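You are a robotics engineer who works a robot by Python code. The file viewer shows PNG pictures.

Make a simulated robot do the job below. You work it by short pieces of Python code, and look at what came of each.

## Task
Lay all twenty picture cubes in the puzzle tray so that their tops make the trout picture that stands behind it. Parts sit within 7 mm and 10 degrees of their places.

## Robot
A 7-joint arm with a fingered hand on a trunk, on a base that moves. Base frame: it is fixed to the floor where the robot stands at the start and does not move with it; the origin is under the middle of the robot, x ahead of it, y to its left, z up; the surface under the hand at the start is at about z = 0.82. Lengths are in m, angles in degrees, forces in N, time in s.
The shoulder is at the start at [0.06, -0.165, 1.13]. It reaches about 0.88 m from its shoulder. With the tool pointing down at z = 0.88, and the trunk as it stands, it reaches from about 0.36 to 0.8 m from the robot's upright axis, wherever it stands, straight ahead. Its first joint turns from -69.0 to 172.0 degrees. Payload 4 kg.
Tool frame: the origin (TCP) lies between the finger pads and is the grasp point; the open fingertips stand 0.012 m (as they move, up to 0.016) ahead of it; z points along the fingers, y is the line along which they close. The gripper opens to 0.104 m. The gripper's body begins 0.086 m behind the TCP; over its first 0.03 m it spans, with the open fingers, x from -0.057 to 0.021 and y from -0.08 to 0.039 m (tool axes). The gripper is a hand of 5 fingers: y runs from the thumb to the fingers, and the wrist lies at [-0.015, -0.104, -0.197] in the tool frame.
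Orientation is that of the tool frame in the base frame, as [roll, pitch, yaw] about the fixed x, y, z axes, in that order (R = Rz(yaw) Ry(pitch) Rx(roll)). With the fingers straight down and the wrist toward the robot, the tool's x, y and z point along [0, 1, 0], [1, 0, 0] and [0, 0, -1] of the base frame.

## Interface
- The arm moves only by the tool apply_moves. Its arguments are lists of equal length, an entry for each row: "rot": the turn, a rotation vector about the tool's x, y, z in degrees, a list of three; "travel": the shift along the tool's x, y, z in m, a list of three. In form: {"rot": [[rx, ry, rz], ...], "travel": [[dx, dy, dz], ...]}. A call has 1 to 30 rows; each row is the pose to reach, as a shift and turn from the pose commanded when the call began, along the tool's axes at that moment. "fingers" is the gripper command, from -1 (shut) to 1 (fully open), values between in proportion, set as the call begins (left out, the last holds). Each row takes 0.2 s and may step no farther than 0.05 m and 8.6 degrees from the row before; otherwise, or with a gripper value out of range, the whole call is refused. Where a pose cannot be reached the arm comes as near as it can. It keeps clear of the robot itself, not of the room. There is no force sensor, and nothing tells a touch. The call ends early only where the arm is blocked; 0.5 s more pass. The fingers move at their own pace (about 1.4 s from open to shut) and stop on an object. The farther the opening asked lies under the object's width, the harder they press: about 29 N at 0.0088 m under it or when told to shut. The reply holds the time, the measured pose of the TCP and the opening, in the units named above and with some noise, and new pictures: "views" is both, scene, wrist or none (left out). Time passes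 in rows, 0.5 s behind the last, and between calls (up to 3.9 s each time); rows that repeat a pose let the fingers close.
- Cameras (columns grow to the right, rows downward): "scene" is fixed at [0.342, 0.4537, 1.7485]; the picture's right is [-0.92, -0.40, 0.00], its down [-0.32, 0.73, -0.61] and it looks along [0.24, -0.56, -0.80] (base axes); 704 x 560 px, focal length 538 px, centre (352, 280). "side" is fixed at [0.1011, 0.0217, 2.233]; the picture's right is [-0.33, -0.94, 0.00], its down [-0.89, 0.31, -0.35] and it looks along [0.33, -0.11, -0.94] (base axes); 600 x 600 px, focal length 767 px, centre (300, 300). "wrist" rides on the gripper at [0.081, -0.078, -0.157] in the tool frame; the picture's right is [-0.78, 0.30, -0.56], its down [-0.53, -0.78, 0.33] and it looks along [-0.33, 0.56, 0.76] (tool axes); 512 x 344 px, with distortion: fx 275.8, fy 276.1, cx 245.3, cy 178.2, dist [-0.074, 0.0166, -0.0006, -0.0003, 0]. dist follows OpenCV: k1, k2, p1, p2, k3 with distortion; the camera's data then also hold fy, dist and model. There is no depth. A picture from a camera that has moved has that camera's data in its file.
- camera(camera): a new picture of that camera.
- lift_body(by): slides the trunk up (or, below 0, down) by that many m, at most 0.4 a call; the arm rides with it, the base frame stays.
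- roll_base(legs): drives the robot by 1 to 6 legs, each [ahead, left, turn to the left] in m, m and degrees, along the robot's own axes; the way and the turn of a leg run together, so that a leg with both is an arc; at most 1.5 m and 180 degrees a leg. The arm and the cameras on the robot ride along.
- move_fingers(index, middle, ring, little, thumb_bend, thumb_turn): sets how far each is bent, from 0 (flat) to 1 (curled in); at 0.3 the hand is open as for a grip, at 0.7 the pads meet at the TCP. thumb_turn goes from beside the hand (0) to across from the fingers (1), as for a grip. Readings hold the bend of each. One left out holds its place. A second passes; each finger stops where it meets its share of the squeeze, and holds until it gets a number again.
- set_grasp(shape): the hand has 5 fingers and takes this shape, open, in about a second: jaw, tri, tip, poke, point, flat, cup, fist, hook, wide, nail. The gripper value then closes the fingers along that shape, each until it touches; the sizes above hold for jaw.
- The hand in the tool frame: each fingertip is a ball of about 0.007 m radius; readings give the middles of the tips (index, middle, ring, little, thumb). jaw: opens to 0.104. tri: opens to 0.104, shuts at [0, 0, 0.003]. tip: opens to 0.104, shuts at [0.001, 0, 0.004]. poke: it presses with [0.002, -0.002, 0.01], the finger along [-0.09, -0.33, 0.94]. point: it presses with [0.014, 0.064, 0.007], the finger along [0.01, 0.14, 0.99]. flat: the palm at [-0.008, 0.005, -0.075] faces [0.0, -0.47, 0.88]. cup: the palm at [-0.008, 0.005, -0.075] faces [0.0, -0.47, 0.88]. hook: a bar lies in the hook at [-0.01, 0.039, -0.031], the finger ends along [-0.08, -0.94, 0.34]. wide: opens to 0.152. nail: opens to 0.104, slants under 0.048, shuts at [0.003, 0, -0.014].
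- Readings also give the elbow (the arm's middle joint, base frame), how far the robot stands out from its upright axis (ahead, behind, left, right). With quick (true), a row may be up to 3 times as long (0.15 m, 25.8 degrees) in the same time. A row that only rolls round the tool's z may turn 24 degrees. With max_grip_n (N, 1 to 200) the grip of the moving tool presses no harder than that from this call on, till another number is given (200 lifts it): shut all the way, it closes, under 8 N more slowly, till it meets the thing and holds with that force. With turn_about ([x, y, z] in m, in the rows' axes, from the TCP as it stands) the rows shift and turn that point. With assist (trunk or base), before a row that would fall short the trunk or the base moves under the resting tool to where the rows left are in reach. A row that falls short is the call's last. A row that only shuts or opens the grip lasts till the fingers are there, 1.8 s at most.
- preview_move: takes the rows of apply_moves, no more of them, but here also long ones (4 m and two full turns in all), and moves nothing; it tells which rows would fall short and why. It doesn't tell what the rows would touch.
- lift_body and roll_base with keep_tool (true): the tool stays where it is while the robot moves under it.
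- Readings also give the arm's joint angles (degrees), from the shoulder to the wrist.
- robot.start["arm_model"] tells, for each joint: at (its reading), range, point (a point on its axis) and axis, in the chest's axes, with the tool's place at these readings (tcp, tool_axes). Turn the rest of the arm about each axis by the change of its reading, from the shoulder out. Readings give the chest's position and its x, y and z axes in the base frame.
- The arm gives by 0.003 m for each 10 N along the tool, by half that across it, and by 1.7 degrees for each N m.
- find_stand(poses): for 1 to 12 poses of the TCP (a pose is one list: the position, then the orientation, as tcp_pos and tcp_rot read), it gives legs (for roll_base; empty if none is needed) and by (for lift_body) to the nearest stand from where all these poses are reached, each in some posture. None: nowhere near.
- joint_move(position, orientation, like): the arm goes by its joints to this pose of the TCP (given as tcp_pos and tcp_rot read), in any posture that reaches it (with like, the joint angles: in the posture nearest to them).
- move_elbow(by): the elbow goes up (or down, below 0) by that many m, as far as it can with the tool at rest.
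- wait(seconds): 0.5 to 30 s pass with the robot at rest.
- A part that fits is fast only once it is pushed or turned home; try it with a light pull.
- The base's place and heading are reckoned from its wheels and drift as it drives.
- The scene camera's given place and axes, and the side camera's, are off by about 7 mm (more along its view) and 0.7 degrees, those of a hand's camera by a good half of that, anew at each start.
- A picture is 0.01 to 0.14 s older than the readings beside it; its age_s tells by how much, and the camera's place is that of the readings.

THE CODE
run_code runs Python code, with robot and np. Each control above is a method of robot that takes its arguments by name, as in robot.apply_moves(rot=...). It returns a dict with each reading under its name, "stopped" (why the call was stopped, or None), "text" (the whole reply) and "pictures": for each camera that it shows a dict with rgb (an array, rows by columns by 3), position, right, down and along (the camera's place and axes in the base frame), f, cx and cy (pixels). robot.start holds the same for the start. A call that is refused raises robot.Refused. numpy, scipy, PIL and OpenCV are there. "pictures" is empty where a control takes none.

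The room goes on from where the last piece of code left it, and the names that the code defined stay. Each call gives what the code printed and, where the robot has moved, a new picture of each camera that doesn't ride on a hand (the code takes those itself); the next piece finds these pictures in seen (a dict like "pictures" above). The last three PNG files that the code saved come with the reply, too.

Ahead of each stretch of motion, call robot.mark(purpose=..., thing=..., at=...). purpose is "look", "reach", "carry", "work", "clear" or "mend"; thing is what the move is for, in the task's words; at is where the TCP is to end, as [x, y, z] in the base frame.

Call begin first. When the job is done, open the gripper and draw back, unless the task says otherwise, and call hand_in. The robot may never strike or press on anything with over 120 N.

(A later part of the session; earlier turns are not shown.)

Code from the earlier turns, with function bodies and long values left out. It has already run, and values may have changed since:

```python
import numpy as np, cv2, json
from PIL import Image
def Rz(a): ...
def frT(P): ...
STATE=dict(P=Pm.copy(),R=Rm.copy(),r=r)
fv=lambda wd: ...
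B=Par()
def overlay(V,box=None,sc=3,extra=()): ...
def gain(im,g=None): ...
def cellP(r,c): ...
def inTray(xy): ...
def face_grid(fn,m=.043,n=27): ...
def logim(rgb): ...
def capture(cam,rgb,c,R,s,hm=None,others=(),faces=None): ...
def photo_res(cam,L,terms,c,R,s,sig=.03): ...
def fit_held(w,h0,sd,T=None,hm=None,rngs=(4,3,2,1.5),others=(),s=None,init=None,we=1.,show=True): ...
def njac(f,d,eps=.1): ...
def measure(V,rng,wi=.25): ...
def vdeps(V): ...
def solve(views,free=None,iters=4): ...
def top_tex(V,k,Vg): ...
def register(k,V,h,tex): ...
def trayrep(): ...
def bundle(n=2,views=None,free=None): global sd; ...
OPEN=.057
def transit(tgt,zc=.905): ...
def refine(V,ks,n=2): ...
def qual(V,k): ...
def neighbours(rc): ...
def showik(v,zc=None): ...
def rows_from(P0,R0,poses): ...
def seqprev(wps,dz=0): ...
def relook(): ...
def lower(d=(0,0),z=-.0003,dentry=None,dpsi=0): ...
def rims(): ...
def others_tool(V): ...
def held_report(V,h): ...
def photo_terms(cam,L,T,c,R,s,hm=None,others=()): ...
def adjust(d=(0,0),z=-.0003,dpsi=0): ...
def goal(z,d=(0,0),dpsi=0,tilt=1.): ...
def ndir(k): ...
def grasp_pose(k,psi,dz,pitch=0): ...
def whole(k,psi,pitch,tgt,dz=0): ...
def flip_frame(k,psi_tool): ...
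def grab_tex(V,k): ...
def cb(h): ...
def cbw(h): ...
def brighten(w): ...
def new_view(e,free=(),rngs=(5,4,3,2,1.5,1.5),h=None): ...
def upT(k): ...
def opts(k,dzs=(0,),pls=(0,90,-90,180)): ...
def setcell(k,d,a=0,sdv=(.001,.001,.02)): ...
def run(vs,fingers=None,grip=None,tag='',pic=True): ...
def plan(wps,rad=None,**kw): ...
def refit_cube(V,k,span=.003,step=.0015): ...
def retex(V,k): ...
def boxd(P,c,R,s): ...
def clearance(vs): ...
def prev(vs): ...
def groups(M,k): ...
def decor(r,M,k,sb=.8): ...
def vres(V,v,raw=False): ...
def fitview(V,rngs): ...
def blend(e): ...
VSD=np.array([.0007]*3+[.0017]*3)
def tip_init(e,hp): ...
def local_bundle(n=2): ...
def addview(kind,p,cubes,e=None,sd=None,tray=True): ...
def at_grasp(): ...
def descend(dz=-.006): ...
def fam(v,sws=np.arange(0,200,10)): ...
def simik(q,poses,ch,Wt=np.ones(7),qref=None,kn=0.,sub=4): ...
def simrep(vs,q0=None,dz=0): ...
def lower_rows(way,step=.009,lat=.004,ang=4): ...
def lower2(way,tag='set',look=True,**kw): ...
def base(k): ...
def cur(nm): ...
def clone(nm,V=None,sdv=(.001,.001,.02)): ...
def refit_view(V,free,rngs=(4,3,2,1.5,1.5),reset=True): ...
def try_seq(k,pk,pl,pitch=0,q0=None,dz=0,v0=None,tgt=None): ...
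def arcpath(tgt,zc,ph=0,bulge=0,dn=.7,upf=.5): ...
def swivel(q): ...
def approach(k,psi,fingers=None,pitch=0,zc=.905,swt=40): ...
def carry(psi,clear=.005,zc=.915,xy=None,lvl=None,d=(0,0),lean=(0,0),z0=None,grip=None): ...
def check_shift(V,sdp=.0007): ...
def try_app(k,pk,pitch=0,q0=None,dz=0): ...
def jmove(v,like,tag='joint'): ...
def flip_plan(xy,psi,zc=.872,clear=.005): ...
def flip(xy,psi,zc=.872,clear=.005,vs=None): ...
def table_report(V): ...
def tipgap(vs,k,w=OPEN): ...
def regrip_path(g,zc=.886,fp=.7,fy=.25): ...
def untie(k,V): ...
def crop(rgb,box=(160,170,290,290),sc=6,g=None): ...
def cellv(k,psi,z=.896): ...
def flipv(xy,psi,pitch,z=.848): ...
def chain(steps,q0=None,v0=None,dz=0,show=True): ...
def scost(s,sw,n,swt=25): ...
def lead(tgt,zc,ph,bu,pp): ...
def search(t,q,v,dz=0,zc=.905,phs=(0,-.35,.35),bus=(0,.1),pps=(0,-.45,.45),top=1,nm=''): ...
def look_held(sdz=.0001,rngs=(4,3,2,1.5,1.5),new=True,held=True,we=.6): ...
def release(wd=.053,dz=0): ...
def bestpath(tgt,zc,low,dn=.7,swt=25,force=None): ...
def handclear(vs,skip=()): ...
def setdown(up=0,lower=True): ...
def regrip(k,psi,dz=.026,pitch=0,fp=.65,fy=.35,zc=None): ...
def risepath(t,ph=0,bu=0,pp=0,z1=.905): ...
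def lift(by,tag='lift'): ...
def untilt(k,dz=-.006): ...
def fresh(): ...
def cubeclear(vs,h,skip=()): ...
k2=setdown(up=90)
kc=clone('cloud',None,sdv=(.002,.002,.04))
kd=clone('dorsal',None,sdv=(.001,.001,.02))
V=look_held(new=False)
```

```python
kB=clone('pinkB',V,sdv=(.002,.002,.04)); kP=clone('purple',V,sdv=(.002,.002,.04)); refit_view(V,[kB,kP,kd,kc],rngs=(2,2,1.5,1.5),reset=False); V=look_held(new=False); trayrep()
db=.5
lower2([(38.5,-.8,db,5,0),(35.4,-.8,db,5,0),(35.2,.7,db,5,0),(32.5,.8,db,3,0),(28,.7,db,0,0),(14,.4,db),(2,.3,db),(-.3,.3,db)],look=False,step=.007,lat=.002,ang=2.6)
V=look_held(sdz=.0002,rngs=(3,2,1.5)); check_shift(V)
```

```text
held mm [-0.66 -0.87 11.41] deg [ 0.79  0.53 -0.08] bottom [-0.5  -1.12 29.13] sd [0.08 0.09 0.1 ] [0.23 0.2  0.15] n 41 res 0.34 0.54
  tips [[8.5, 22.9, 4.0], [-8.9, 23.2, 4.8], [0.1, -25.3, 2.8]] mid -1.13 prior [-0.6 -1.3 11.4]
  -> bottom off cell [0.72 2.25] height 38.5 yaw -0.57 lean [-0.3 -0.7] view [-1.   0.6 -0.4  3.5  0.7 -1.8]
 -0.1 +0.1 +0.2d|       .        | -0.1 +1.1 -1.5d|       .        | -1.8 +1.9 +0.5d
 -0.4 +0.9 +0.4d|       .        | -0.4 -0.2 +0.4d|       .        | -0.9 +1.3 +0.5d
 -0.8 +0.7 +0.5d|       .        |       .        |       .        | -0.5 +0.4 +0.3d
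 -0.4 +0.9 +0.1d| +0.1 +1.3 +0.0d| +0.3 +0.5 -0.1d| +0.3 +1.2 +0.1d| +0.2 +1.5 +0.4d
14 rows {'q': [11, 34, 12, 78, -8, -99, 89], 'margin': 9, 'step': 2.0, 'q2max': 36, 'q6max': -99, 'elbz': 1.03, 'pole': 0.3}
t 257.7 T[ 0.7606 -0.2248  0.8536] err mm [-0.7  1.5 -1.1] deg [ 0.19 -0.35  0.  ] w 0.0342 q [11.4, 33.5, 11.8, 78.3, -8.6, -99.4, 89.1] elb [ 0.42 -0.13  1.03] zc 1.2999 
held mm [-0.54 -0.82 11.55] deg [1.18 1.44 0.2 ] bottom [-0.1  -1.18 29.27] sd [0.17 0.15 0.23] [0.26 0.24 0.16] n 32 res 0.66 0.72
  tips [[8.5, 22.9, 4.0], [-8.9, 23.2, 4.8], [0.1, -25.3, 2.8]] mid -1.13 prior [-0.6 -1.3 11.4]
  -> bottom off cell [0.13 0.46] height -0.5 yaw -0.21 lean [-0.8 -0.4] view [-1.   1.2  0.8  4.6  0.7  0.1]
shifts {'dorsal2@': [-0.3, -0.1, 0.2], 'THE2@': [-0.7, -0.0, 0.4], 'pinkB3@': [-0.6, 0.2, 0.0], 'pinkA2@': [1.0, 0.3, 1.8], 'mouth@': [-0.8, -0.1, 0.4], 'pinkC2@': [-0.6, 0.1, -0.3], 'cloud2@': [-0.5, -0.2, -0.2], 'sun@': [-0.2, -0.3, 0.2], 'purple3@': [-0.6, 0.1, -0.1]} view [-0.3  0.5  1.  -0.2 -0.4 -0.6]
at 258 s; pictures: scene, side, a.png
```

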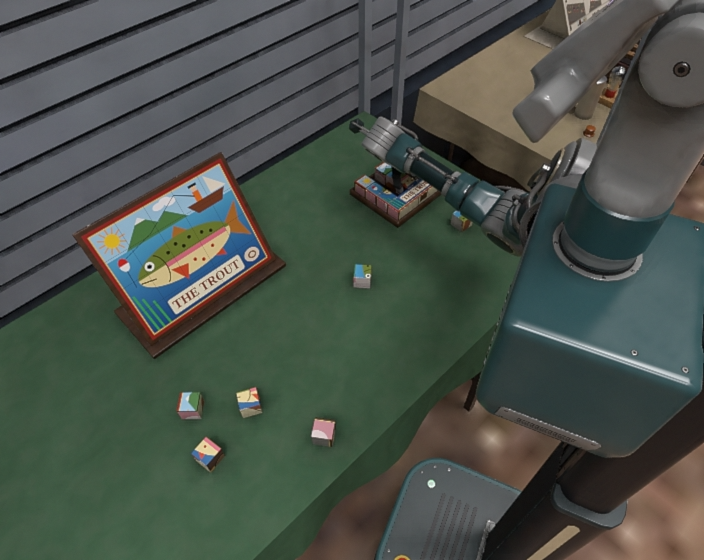

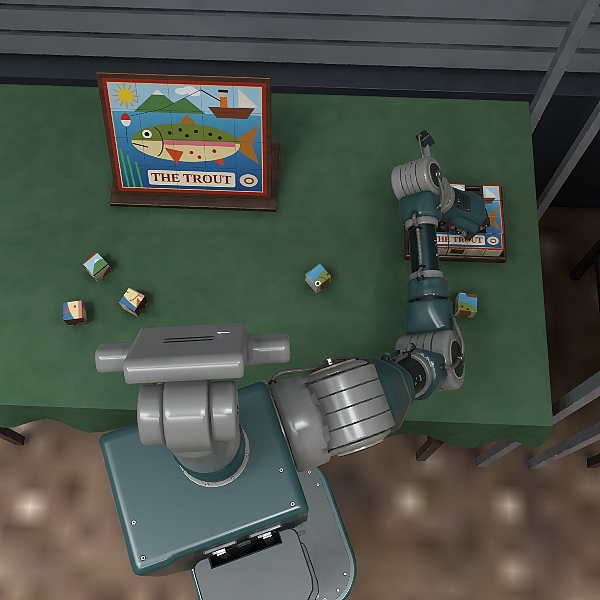

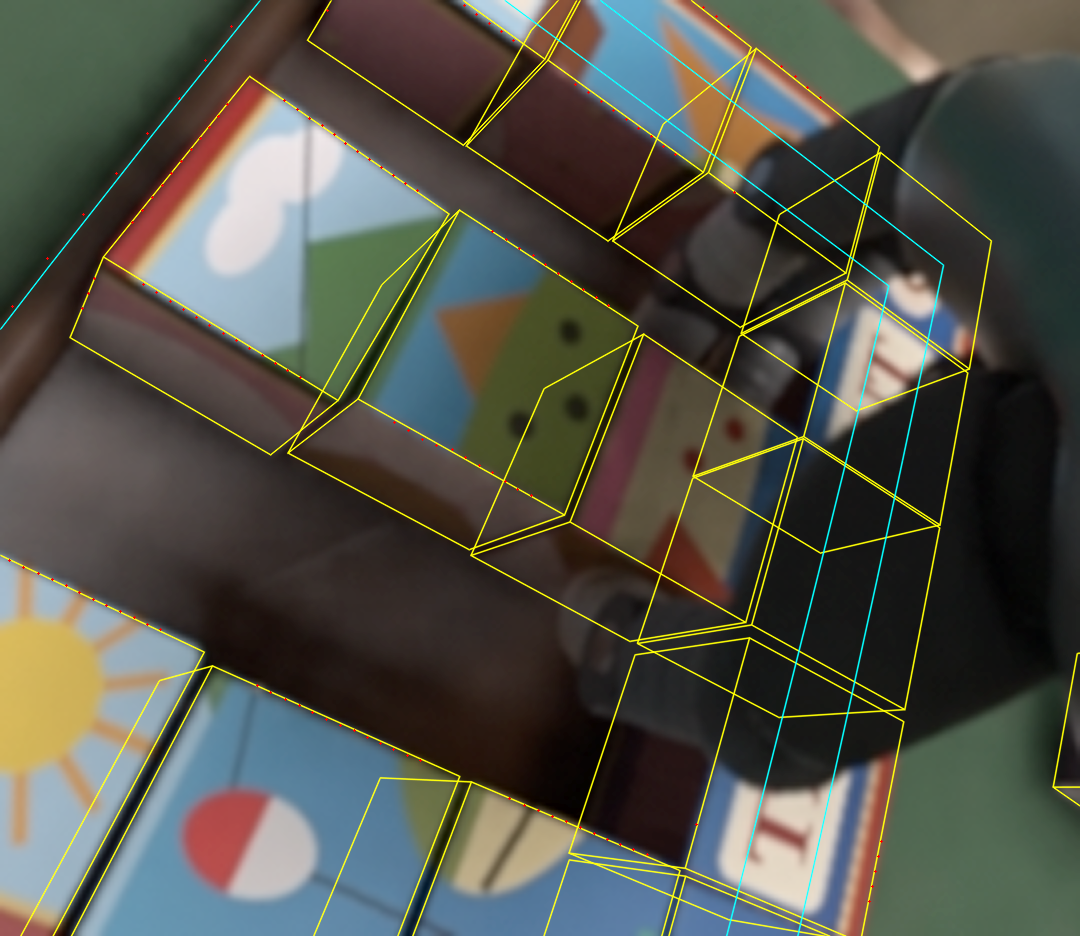

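```python
V=release(.051)
g=grasp_pose('pinkD',38,.036,45); low=grasp_pose('pinkD',38,-.006,45); print(handclear([low],['pinkD']))
qa,va=search(g,STATE['r']['joint angles'],STATE['v'],top=3,nm='pinkD',bus=(0,.1,.15))
for ps,xy in((0,(.745,-.03)),(20,(.72,-.04)),(38,(.58,.2)),(20,(.68,.16)),(30,(.55,-.06))):
    print(ps,xy,handclear([flipv(xy,ps,-45,.843)],['pinkD']),clearance([flipv(xy,ps,-45,.843)]))
    qb,vb=search(flipv(xy,ps,-45),qa,va,zc=.9,nm='  flip')
    s=simrep([flipv(xy,ps,-45+9*i,.846) for i in range(1,6)],qb); print('  regrip',s)
    qd,vd=search(cellv('pinkD',0),s['q'],flipv(xy,ps,0),nm='  place')
```

```text
t 259.3 T[ 0.7605 -0.2249  0.8536] err mm [-0.8  1.4 -1.1] deg [ 0.19 -0.45  0.  ] w 0.0499 q [11.4, 33.5, 11.8, 78.3, -8.6, -99.5, 89.1] elb [ 0.42 -0.13  1.03] zc 1.2999 
held mm [-0.85 -0.52 12.  ] deg [ 0.63  0.82 -0.85] bottom [-0.6  -0.72 29.72] sd [0.26 0.24 0.38] [0.28 0.28 0.16] n 31 res 0.51 0.64
  tips [[9.0, 32.3, 4.6], [-9.2, 32.7, 4.0], [0.4, -33.6, 2.9]] mid -0.55 prior [-0.6 -1.3 11.4]
  -> bottom off cell [-0.49 -0.2 ] height -1.0 yaw 0.82 lean [-0.2  0.2] view [-0.9  1.3  0.8  5.1  0.9  0.5]
 -0.1 +0.1 +0.2d|       .        | -0.1 +1.1 -1.5d|       .        | -1.8 +1.9 +0.5d
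 -0.4 +0.9 +0.4d|       .        | -0.4 -0.2 +0.4d|       .        | -0.9 +1.3 +0.5d
 -0.8 +0.7 +0.5d|       .        | -0.1 +0.4 +0.8d|       .        | -0.5 +0.4 +0.3d
 -0.4 +0.9 +0.1d| +0.1 +1.3 +0.0d| +0.3 +0.5 -0.1d| +0.3 +1.2 +0.1d| +0.2 +1.5 +0.4d
(0.065, 'gill', 4)
pinkD 7.6 -0.35 0 0 22 {'q': [-11, 25, -34, 115, 38, -40, 29], 'margin': 12, 'step': 8.1, 'q2max': 36, 'q6max': -40, 'elbz': 0.99, 'pole': 0.28} 26
pinkD 8.0 0 0.1 0 20 {'q': [-5, 31, -43, 115, 34, -35, 41], 'margin': 11, 'step': 9.2, 'q2max': 35, 'q6max': -35, 'elbz': 1.0, 'pole': 0.29} 35
pinkD 8.4 0 0 0.45 20 {'q': [-2, 34, -47, 115, 31, -33, 47], 'margin': 9, 'step': 11.4, 'q2max': 39, 'q6max': -33, 'elbz': 1.01, 'pole': 0.27} 40
0 (0.745, -0.03) (0.039, 'eye', 5) {'picture': 0.114, 'foot': 0.101, 'pole': 0.471, 'cubes': 0.047}
  flip 5.2 0 0 0 16 {'q': [11, 36, -31, 96, -19, -91, 35], 'margin': 11, 'step': 8.4, 'q2max': 39, 'q6max': -44, 'elbz': 0.99, 'pole': 0.29} 51
  regrip {'q': [-7, 46, -4, 104, 21, -59, 41], 'margin': 29, 'step': 9.1, 'q2max': 46, 'q6max': -59, 'elbz': 1.03, 'pole': 0.23}
  place 8.8 0 0 0 9 {'q': [2, 58, 1, 61, 63, -41, -5], 'margin': 36, 'step': 9.2, 'q2max': 63, 'q6max': -41, 'elbz': 1.07, 'pole': 0.18} 70
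20 (0.72, -0.04) (0.033, 'eye', 2) {'picture': 0.146, 'foot': 0.127, 'pole': 0.425, 'cubes': 0.033}
  flip 8.4 0 0 0 15 {'q': [-2, 46, -28, 108, -18, -75, 31], 'margin': 11, 'step': 8.0, 'q2max': 49, 'q6max': -44, 'elbz': 0.99, 'pole': 0.23} 63
  regrip {'q': [-14, 64, -11, 104, 39, -39, 31], 'margin': 34, 'step': 13.5, 'q2max': 64, 'q6max': -39, 'elbz': 1.07, 'pole': 0.17}
  place 16.4 -0.35 0.1 0 10 {'q': [4, 64, -12, 61, 71, -35, -1], 'margin': 36, 'step': 8.7, 'q2max': 71, 'q6max': -35, 'elbz': 1.15, 'pole': 0.16} 83
38 (0.58, 0.2) (0.111, 'gill', 2) {'picture': 0.188, 'foot': 0.178, 'pole': 0.595, 'cubes': 0.037}
  flip 4.5 0 0 0 15 {'q': [8, 25, -61, 113, -37, -93, 27], 'margin': 13, 'step': 9.4, 'q2max': 25, 'q6max': -44, 'elbz': 0.98, 'pole': 0.34} 31
  regrip {'q': [1, 41, -39, 122, 11, -63, 37], 'margin': 21, 'step': 10.5, 'q2max': 41, 'q6max': -63, 'elbz': 1.0, 'pole': 0.27}
  place 19.0 -0.35 0.1 0 16 {'q': [4, 64, -11, 61, 70, -35, -1], 'margin': 16, 'step': 8.6, 'q2max': 73, 'q6max': -35, 'elbz': 1.04, 'pole': 0.16} 82
20 (0.68, 0.16) (0.071, 'eye', 11) {'picture': 0.086, 'foot': 0.07, 'pole': 0.603, 'cubes': 0.073}
  flip 4.5 0 0 0 15 {'q': [16, 23, -50, 100, -29, -96, 31], 'margin': 14, 'step': 9.2, 'q2max': 25, 'q6max': -44, 'elbz': 0.98, 'pole': 0.34} 38
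  regrip {'q': [4, 35, -26, 112, 12, -67, 38], 'margin': 24, 'step': 9.2, 'q2max': 35, 'q6max': -67, 'elbz': 1.0, 'pole': 0.3}
  place 11.2 0 0 0 14 {'q': [2, 59, -2, 61, 65, -40, -4], 'margin': 26, 'step': 7.8, 'q2max': 65, 'q6max': -40, 'elbz': 1.02, 'pole': 0.17} 73
30 (0.55, -0.06) (0.062, 'eye', 4) {'picture': 0.268, 'foot': 0.251, 'pole': 0.351, 'cubes': 0.083}
  flip 21.8 0.35 0 -0.45 19 {'q': [-45, 33, -7, 129, -40, -59, 25], 'margin': 3, 'step': 11.9, 'q2max': 66, 'q6max': -26, 'elbz': 0.99, 'pole': 0.17} 62
  regrip {'q': [-65, 61, 18, 124, 23, -26, 36], 'margin': 1, 'step': 13.4, 'q2max': 61, 'q6max': -26, 'elbz': 1.1, 'pole': 0.19}
  place 51.9 -0.35 0 0 12 {'q': [4, 65, -15, 61, 72, -33, 0], 'margin': 1, 'step': 21.7, 'q2max': 81, 'q6max': -28, 'elbz': 1.16, 'pole': 0.15} 86
at 259 s; pictures: scene, side, a.png
```

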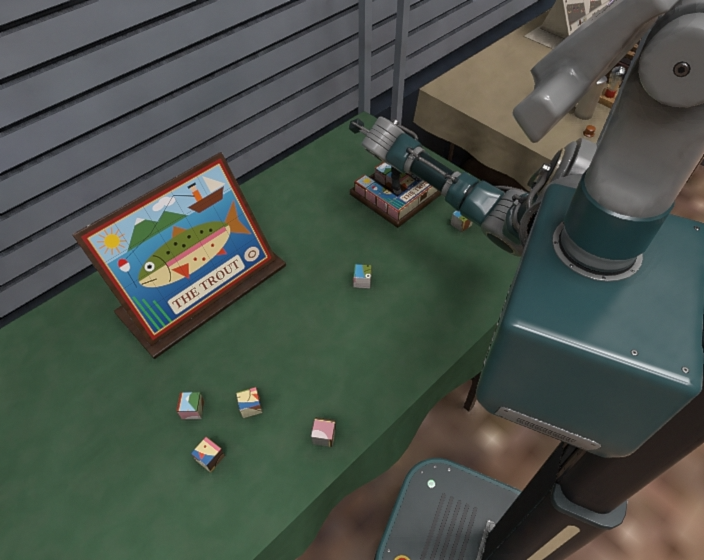

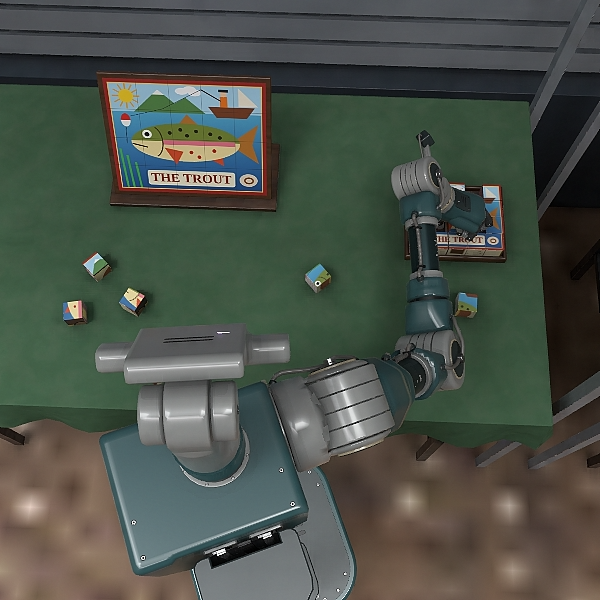

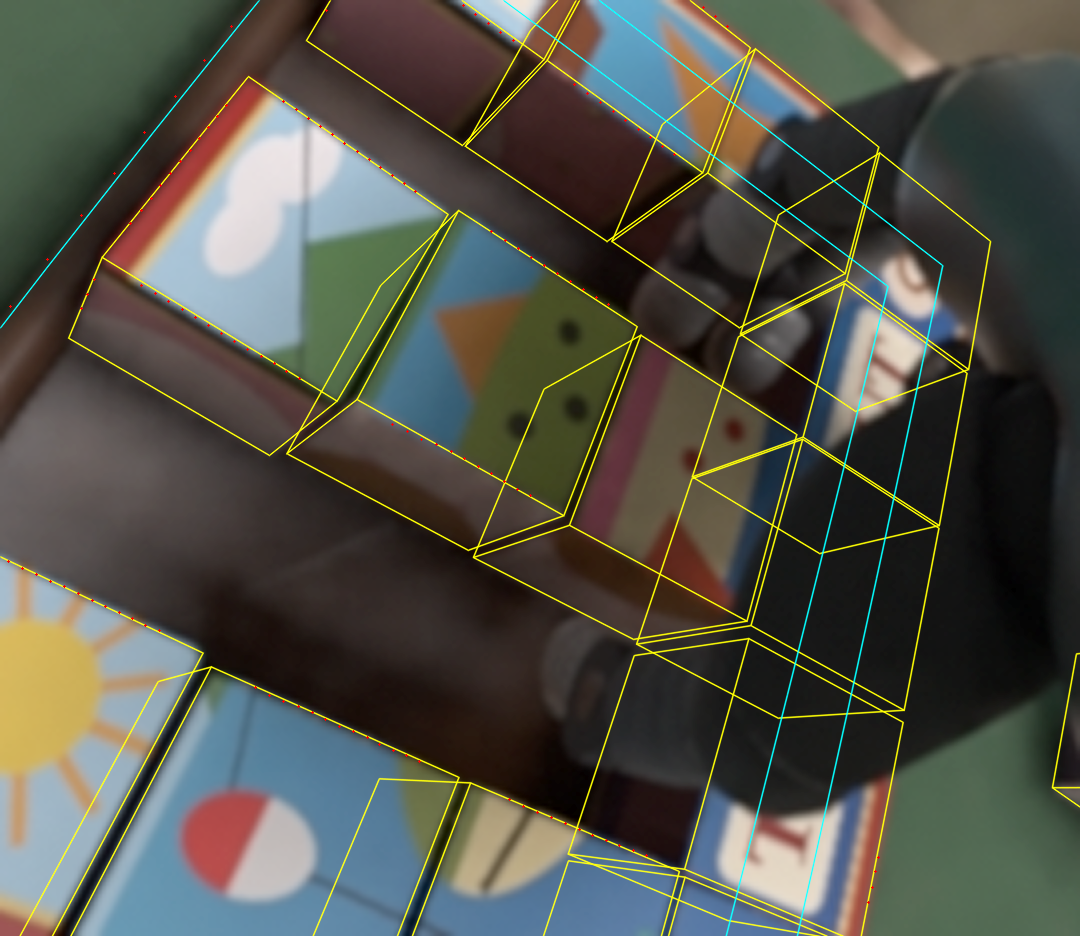

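```python
V=approach('pinkD',38,fingers=fv(OPEN),pitch=45,swt=-15)
```

```text
clearance {'picture': 0.199, 'foot': 0.179, 'pole': 0.285, 'cubes': 0.026}
path (-0.35, 0, 0) 21 rows {'q': [-11, 25, -34, 114, 39, -40, 28], 'margin': 12, 'step': 8.1, 'q2max': 36, 'q6max': -40, 'elbz': 0.99, 'pole': 0.28} swivel 26 every row is in reach
t 264.6 T[0.4476 0.3375 0.8845] err mm [-0.  -0.3 -0.6] deg [-0.32  0.01 -0.08] w 0.056 q [-10.3, 25.0, -33.2, 121.3, 35.6, -46.2, 33.8] elb [ 0.3  -0.12  0.99] zc 1.3014 
cube moved by [ 0.1 -0.3 -0.8] quality (18, 0.57) view [-0.8  0.4 -0.8  0.1  0.9  1.8]
at 265 s; pictures: scene, side, a.png
```

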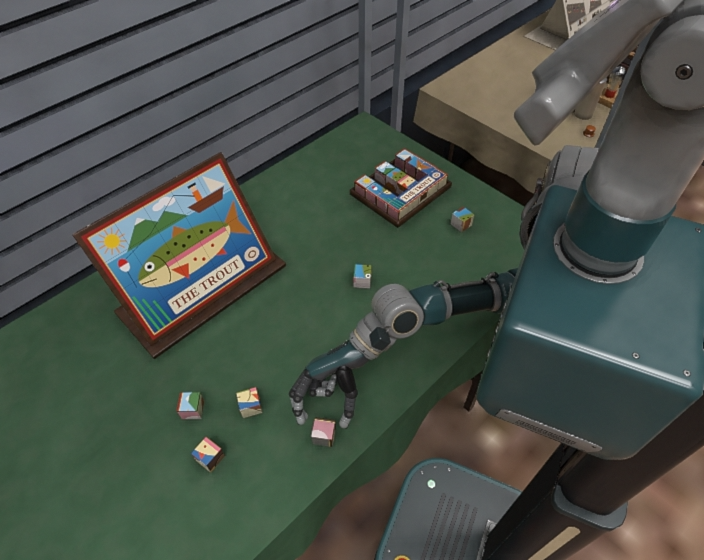

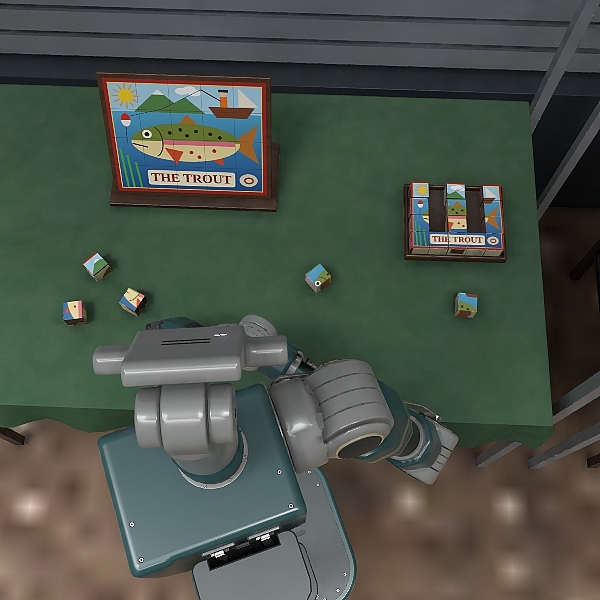

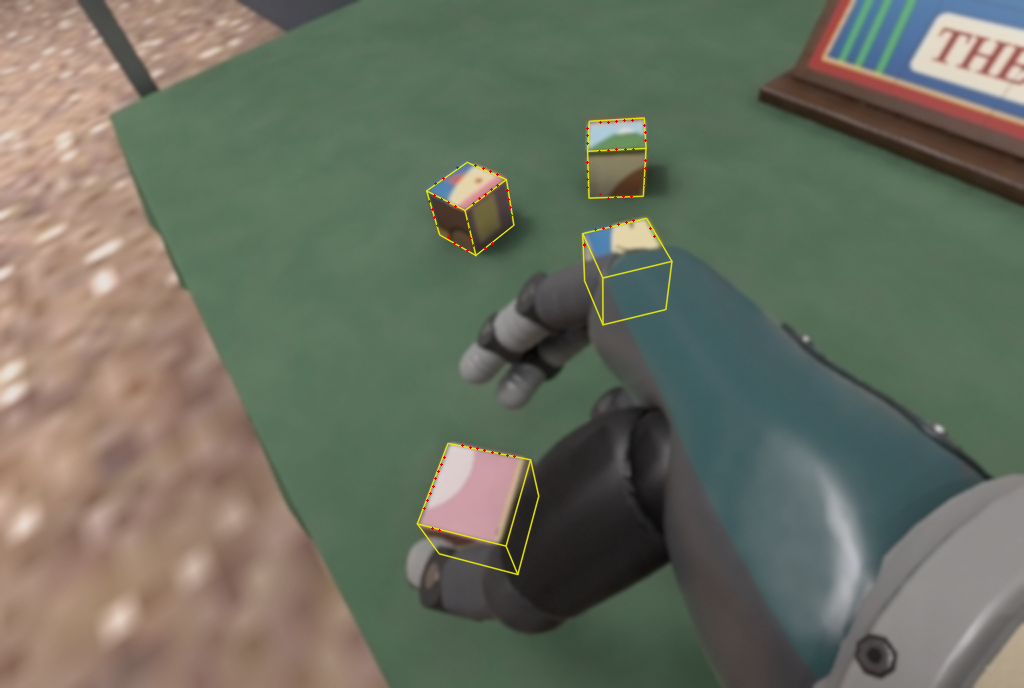

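```python
descend(-.006)
xy=frT(np.array([.765,-.02])); ps=-5; h,vs0,low=flip_plan(xy,ps,clear=.003); vs=bestpath(vs0[-1],.905,low,swt=0); hc=handclear(vs+[low],['pinkD']); cc=cubeclear(vs,h,['pinkD']); print(hc,cc,clearance(vs+[low])); assert hc[0]>.015 and cc>.014
V=flip(xy,ps,clear=.003,vs=vs)
```

```text
t 266.3 T[0.448  0.3388 0.843 ] err mm [0.1 1.  0. ] deg [-0.19  0.1  -0.03] w 0.056 q [-10.5, 24.6, -34.9, 114.0, 37.2, -39.6, 30.0] elb [ 0.3  -0.12  0.99] zc 1.3014 
in tool [ 0.1 -0.3  8.5] [ 0.4 44.9 -1.1] (50, 0.32) {'+z': 330, '+y': 666, '-x': 527}
path (-0.35, 0, 0) 17 rows {'q': [15, 28, -27, 87, -24, -91, 34], 'margin': 11, 'step': 11.4, 'q2max': 30, 'q6max': -43, 'elbz': 0.97, 'pole': 0.34} swivel 42 every row is in reach
(0.045, 'eye', 5) 0.023 {'picture': 0.089, 'foot': 0.083, 'pole': 0.496, 'cubes': 0.041}
every row is in reach 17 {'q': [15, 28, -27, 87, -24, -91, 34], 'margin': 11, 'step': 11.4, 'q2max': 30, 'q6max': -43, 'elbz': 0.97, 'pole': 0.34}
t 270.8 T[ 0.7648 -0.0155  0.8455] err mm [-0.4 -1.4 -0.3] deg [ 0.05 -0.36  0.09] w 0.0344 q [15.2, 27.7, -26.8, 88.3, -25.1, -92.6, 32.8] elb [ 0.43 -0.09  1.01] zc 1.3005 
held mm [-0.12  0.87  8.57] deg [ 0.36 44.41  0.56] bottom [12.28  0.84 21.23] sd [0.11 0.11 0.14] [0.26 0.21 0.31] n 47 res 0.36 0.32
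  tips [[8.0, 23.6, 4.3], [-7.4, 24.1, 4.4], [1.1, -23.7, 2.3]] mid 0.08 prior [ 0.1 -0.1  8.5]
  -> bottom off cell [-68.09 241.16] height -3.2 yaw -6.66 lean [-0.5  0.8] view [-0.2 -0.3  0.2  0.8 -0.8  0.5]
  table: bottom [ 0.7656 -0.0203  0.8219] height 2.8 yaw -6.5 lean [-0.5  0.8]
at 271 s; pictures: scene, side, a.png
```

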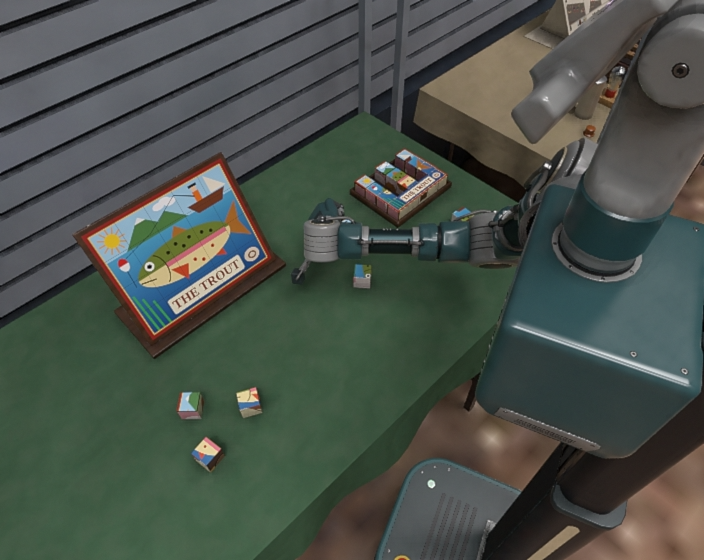

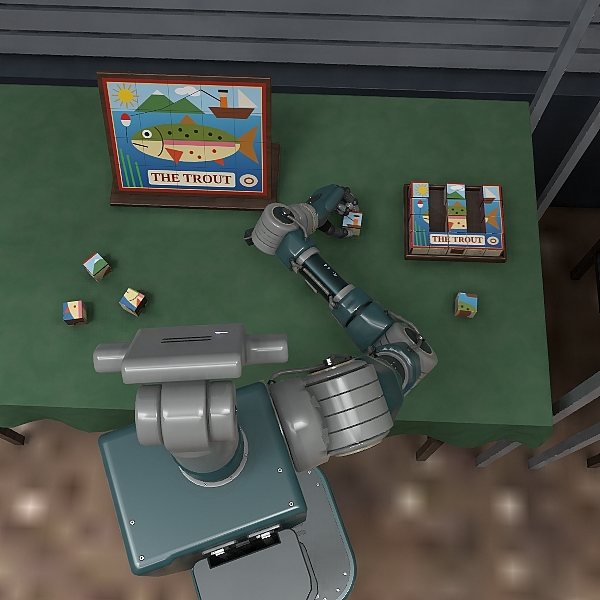

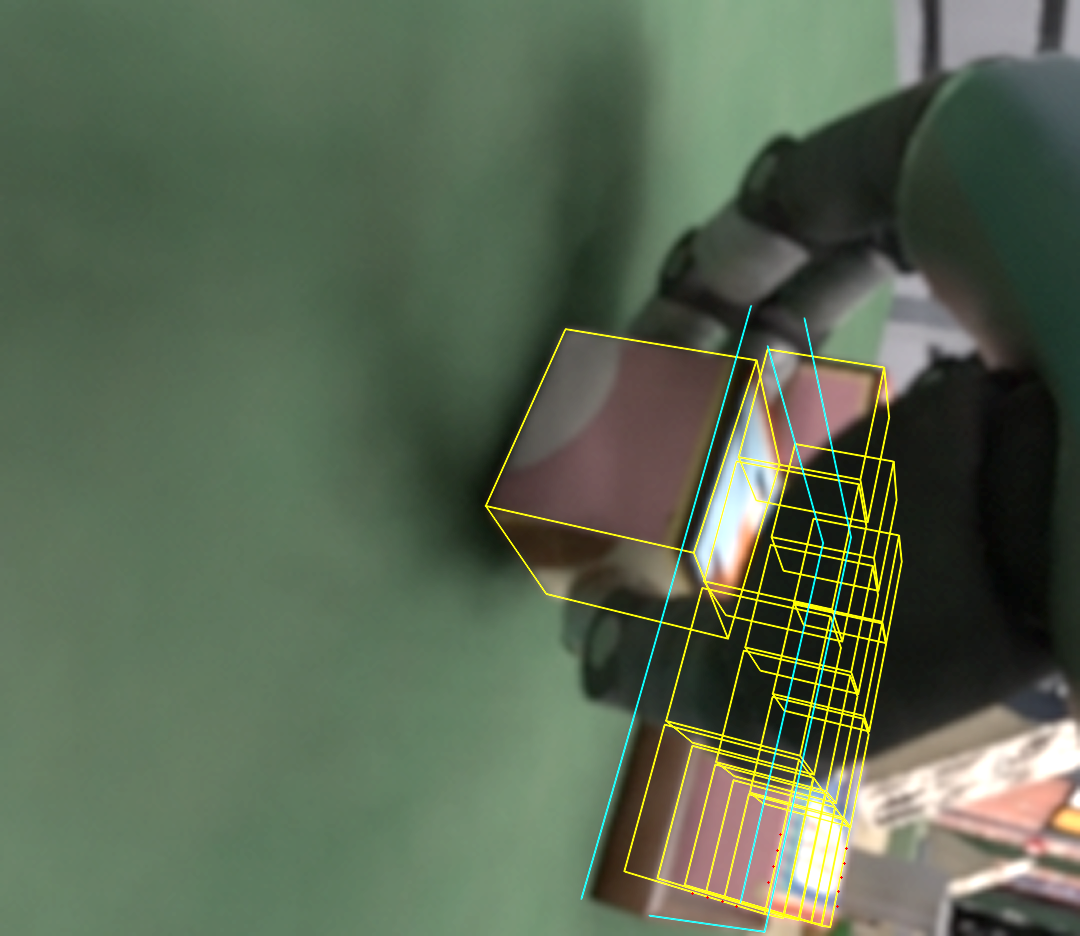

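```python
k2=setdown(up=0); B.v['c:'+k2][:2]+=frT(np.array([0,.002])); V=untilt(k2)
```

```text
t 271.3 T[ 0.7648 -0.0148  0.8434] err mm [-0.5 -0.8  0.6] deg [ 0.01 -0.06 -0.05] w 0.0344 q [15.1, 27.6, -26.9, 87.9, -25.2, -92.1, 33.1] elb [ 0.43 -0.09  1.01] zc 1.3005 
t 272.9 T[ 0.7647 -0.0147  0.8434] err mm [-0.5 -0.6  0.6] deg [ 0.01 -0.06 -0.05] w 0.0563 q [15.1, 27.6, -26.9, 87.9, -25.1, -92.1, 33.1] elb [ 0.43 -0.09  1.01] zc 1.3005 
held mm [-0.99  1.18 10.03] deg [ 0.79 44.73  0.06] bottom [11.48  0.97 22.62] sd [0.24 0.25 0.45] [0.28 0.22 0.35] n 48 res 0.4 0.25
  tips [[9.3, 35.1, 4.2], [-8.0, 36.8, 3.7], [-0.3, -37.5, 3.2]] mid -0.77 prior [ 0.1 -0.1  8.5]
  -> bottom off cell [-68.05 239.91] height -6.0 yaw -6.34 lean [0.  0.3] view [ 0.1 -0.2  0.1  0.5  0.1 -0.1]
  table: bottom [ 0.7657 -0.0215  0.8191] height 0.0 yaw -6.2 lean [0.  0.3]
pinkD2 [ 0.7657 -0.0215] -6.2
clearance {'picture': 0.095, 'foot': 0.09, 'pole': 0.395, 'cubes': 0.025}
every row is in reach 7 {'q': [-2, 34, 1, 101, 13, -67, 37], 'margin': 25, 'step': 6.8, 'q2max': 34, 'q6max': -67, 'elbz': 1.01, 'pole': 0.29} tips 9.5 (0.047, 'eye', 5)
t 274.7 T[ 0.7662 -0.0196  0.848 ] err mm [ 1.  -0.2 -0.5] deg [ 0.1  0.1 -0.3] w 0.0564 q [-1.2, 34.0, 0.3, 101.2, 12.7, -67.9, 37.1] elb [ 0.37 -0.15  1.02] zc 1.2998 
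pinkD2 moved [-0.3 -0.9] 0.6 score 38.2
in tool [-0.6 -0.3 12.1] [-0.1 -0.1 -1.2] (57, 0.39) up -5.8 view [-0.3  0.2  0.4  0.  -0.1  0.1]
at 275 s; pictures: scene, side, a.png
```

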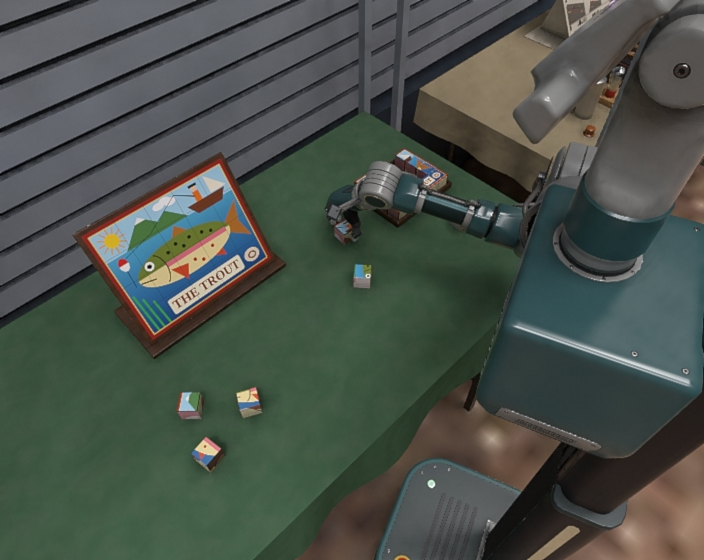

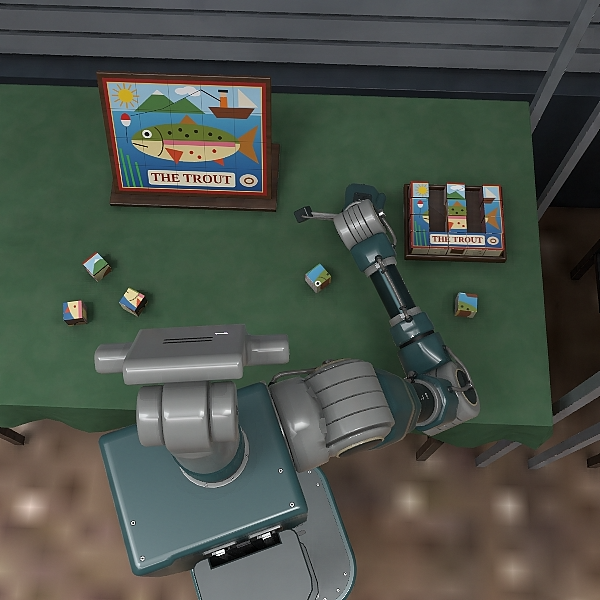

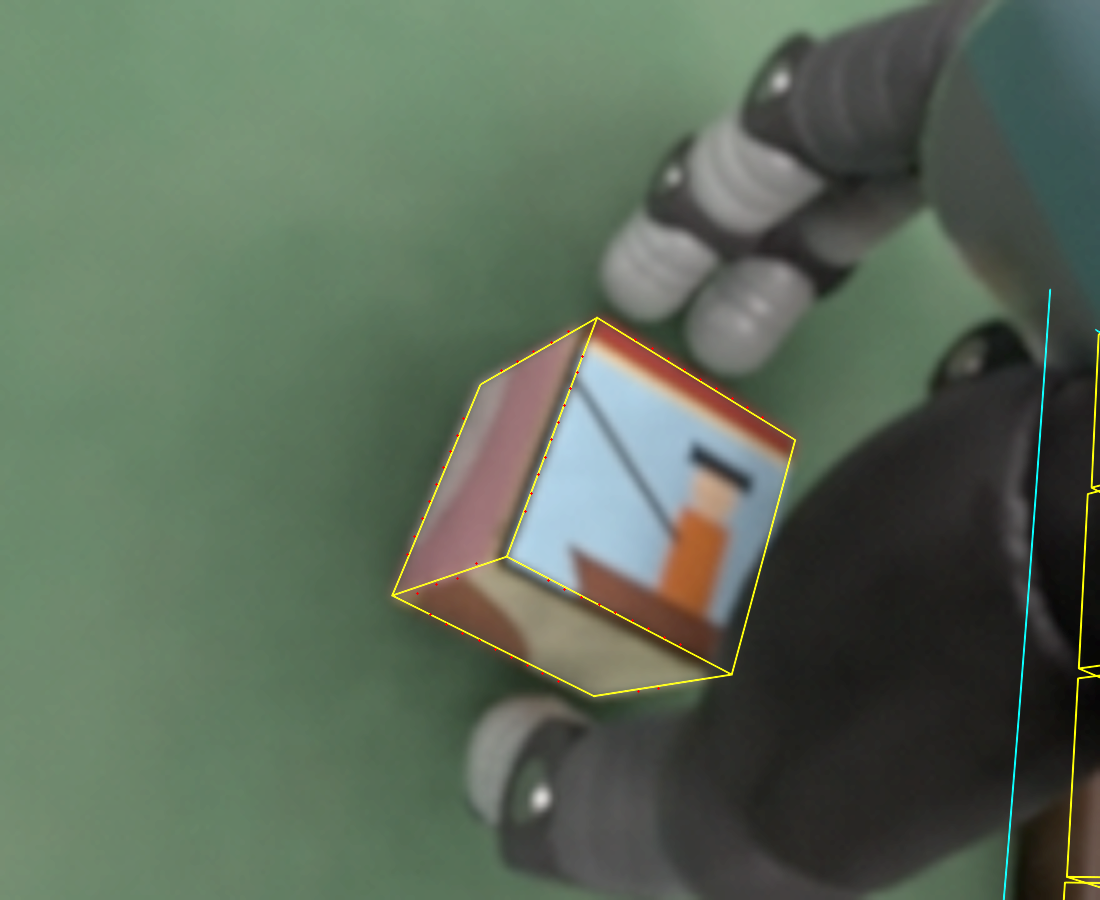

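```python
V=carry(0,d=(-0.6,2.8),lean=(0,-10),zc=.91); check_shift(V); local_bundle(1); V=look_held(new=False); Image.fromarray(gain(overlay(V,sc=2))).save('b.png')
```

```text
clearance {'picture': 0.145, 'foot': 0.129, 'pole': 0.249, 'cubes': 0.035}
path (0, 0, 0) 8 rows {'q': [3, 51, 13, 64, 53, -49, -8], 'margin': 38, 'step': 12.5, 'q2max': 53, 'q6max': -49, 'elbz': 1.02, 'pole': 0.2} swivel 55 every row is in reach
t 277.9 T[ 0.8343 -0.2648  0.896 ] err mm [ 0.4 -1.1 -0.9] deg [-0.03  0.3   0.03] w 0.0314 q [3.4, 53.0, 19.6, 62.5, 64.8, -56.2, -13.2] elb [ 0.42 -0.23  1.1 ] zc 1.3005 
held mm [-0.45 -0.79 12.43] deg [-0.06 -2.37 -0.22] bottom [-1.18 -0.78 30.14] sd [0.11 0.12 0.18] [0.17 0.17 0.11] n 42 res 0.3 0.32
  tips [[9.2, 23.6, 3.9], [-8.8, 22.8, 3.5], [-0.3, -24.7, 2.8]] mid -0.75 prior [-0.6 -1.  12.1]
  -> bottom off cell [-0.82  1.72] height 40.7 yaw -0.41 lean [-0.  -7.8] view [-0.6  0.2  0.9  0.2  0.4 -2.4]
shifts {'dorsal2@': [0.3, -0.1, 0.0], 'THE2@': [-0.2, 0.3, 0.3], 'pinkB3@': [-0.1, -0.1, -0.2], 'pinkA2@': [0.0, 0.2, 0.0], 'mouth@': [-0.2, -0.1, 0.6], 'pinkC2@': [-0.1, 0.2, -0.1], 'cloud2@': [0.0, -0.0, 0.3], 'sun@': [0.4, -0.2, -0.2], 'tan2@': [-0.1, -0.1, -0.3]} view [-0.3  0.1  0.7 -0.5  0.2 -0.7]
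 -0.1 -0.4 +0.2d|       .        | -0.4 +0.8 -1.7d|       .        | -2.3 +1.7 +0.3d
 -0.5 +0.9 +0.1d|       .        | -0.5 -0.4 +0.3d|       .        | -1.4 +1.3 +0.4d
 -0.9 +0.7 +0.5d|       .        | -0.3 +0.3 +0.6d|       .        | -0.4 +0.5 +0.8d
 -0.5 +0.9 +0.1d| -0.0 +1.3 +0.0d| +0.2 +0.5 -0.1d| +0.3 +1.2 +0.1d| +0.2 +1.5 +0.4d
held mm [-0.44 -0.81 12.42] deg [-0.05 -2.38 -0.21] bottom [-1.18 -0.79 30.12] sd [0.11 0.12 0.18] [0.17 0.17 0.1 ] n 42 res 0.31 0.32
  tips [[9.2, 23.6, 3.9], [-8.8, 22.8, 3.5], [-0.3, -24.7, 2.8]] mid -0.75 prior [-0.6 -1.  12.1]
  -> bottom off cell [-1.13  1.47] height 40.6 yaw -0.56 lean [ 0.  -7.8] view [-0.6  0.4  1.  -0.9  0.9  0.1]
at 278 s; pictures: scene, side, a.png, b.png
```

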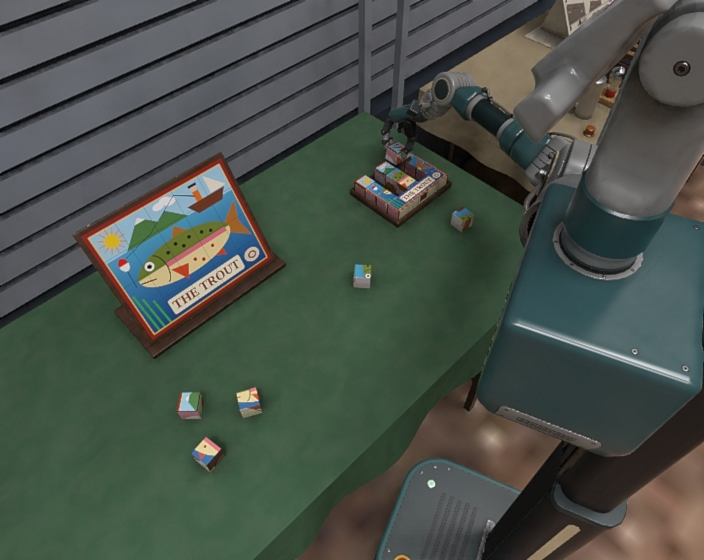

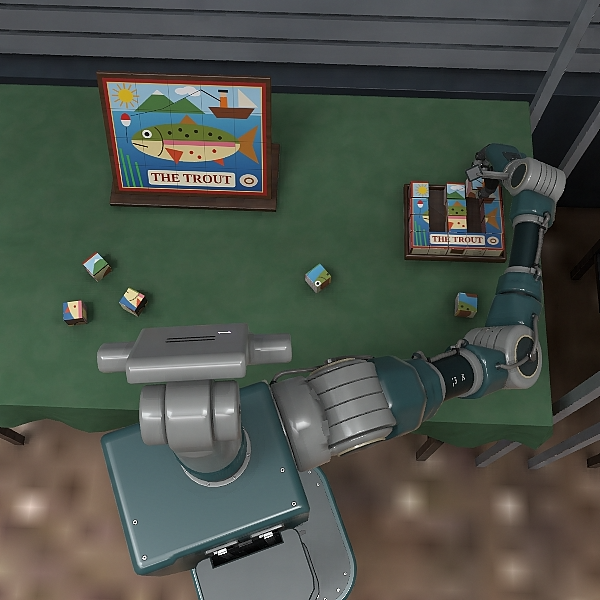

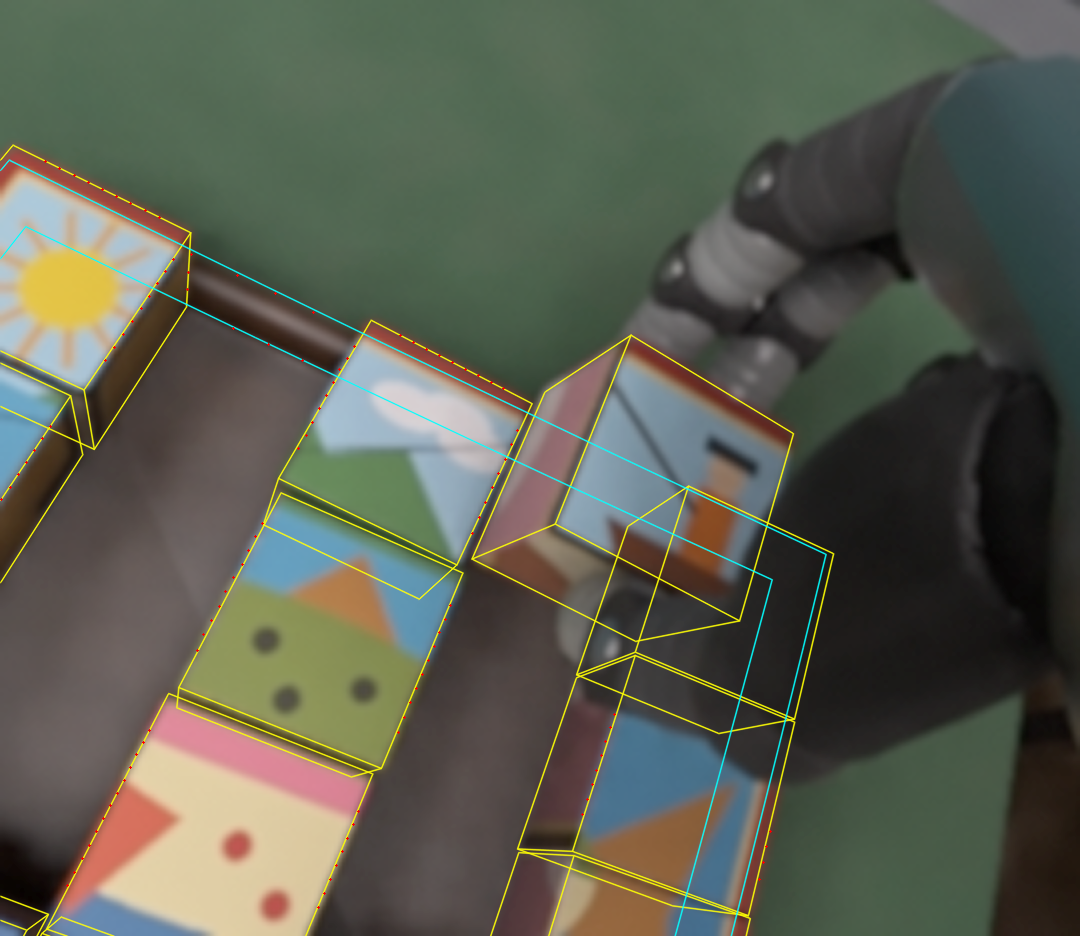

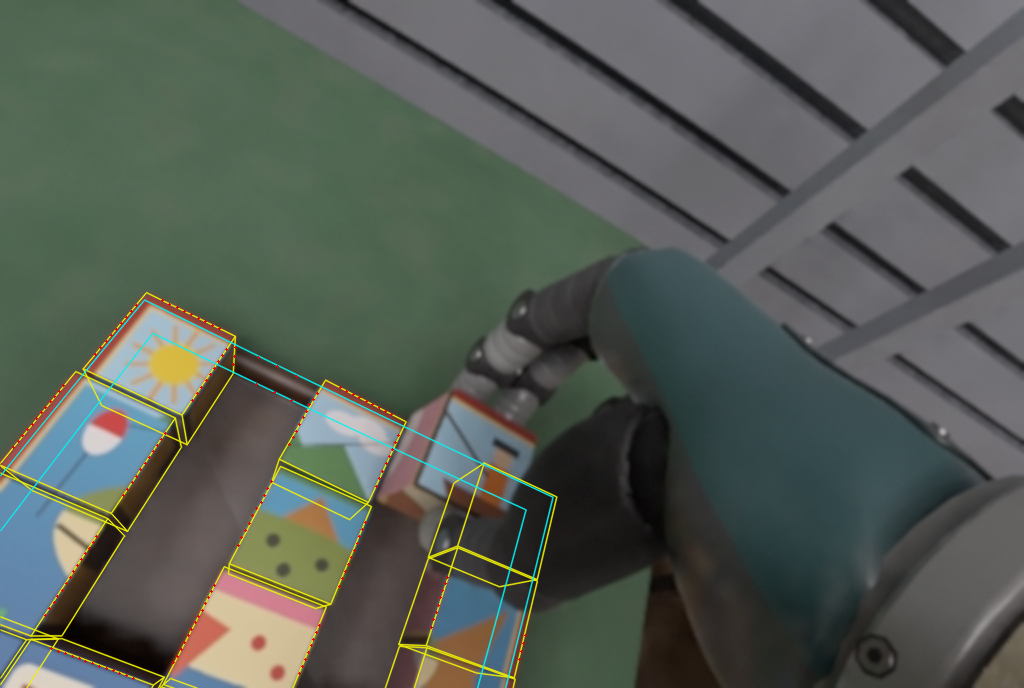

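```python
lower2([(39,-.8,2.6,0,-9),(35.2,-.8,2.6,0,-9),(35,-.8,-1.3,0,-9),(35,-.8,-1.4,0,-8),(32.5,-.8,-1.4,0,-4.5),(28,-.8,-1.2,0,0)],tag='enter',look=False,step=.004,lat=.002,ang=2.5)
kP=clone('purple',None,sdv=(.001,.001,.02)); B.v['c:'+kP][:2]+=Rz(B.v['tray'][2])[:2,:2]@np.array([0,-.0018]); B.pri['c:'+kP]=(B.v['c:'+kP].copy(),np.array([.001,.001,.02]))
V=look_held(sdz=.0001,rngs=(3,2,1.5)); check_shift(V)
```

```text
9 rows {'q': [2, 52, 16, 65, 56, -53, -9], 'margin': 56, 'step': 2.9, 'q2max': 53, 'q6max': -53, 'elbz': 1.1, 'pole': 0.21}
t 280.6 T[ 0.8344 -0.2626  0.8841] err mm [ 0.2 -0.2 -0.5] deg [-0.13 -0.03  0.1 ] w 0.031 q [1.6, 52.6, 16.3, 67.2, 55.6, -53.0, -7.8] elb [ 0.41 -0.23  1.1 ] zc 1.3005 
held mm [-0.25 -1.05 12.22] deg [ 0.68  0.43 -1.22] bottom [-0.12 -1.27 29.94] sd [0.11 0.11 0.16] [0.15 0.18 0.11] n 32 res 0.47 0.33
  tips [[7.8, 23.5, 3.7], [-7.3, 22.9, 4.4], [-0.9, -24.6, 3.4]] mid -0.7 prior [-0.6 -0.9 12.1]
  -> bottom off cell [-1.32  0.99] height 28.3 yaw 0.92 lean [ 0.7 -2.6] view [-1.2 -0.5  1.1 -2.1 -0.3  1.1]
shifts {'dorsal2@': [0.3, -0.2, -0.1], 'THE2@': [-0.3, 0.0, 0.2], 'pinkB3@': [0.2, -0.4, -0.1], 'pinkA2@': [-0.1, -0.2, -0.0], 'mouth@': [-0.2, -0.1, 0.7], 'pinkC2@': [0.0, 0.1, 0.1], 'cloud2@': [0.4, 0.4, 1.2], 'sun@': [0.3, 0.0, -0.1], 'tan2@': [0.1, -0.2, -0.1]} view [-0.8 -0.7  0.8 -1.5 -0.8 -0.1]
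at 281 s; pictures: scene, side, a.png
```

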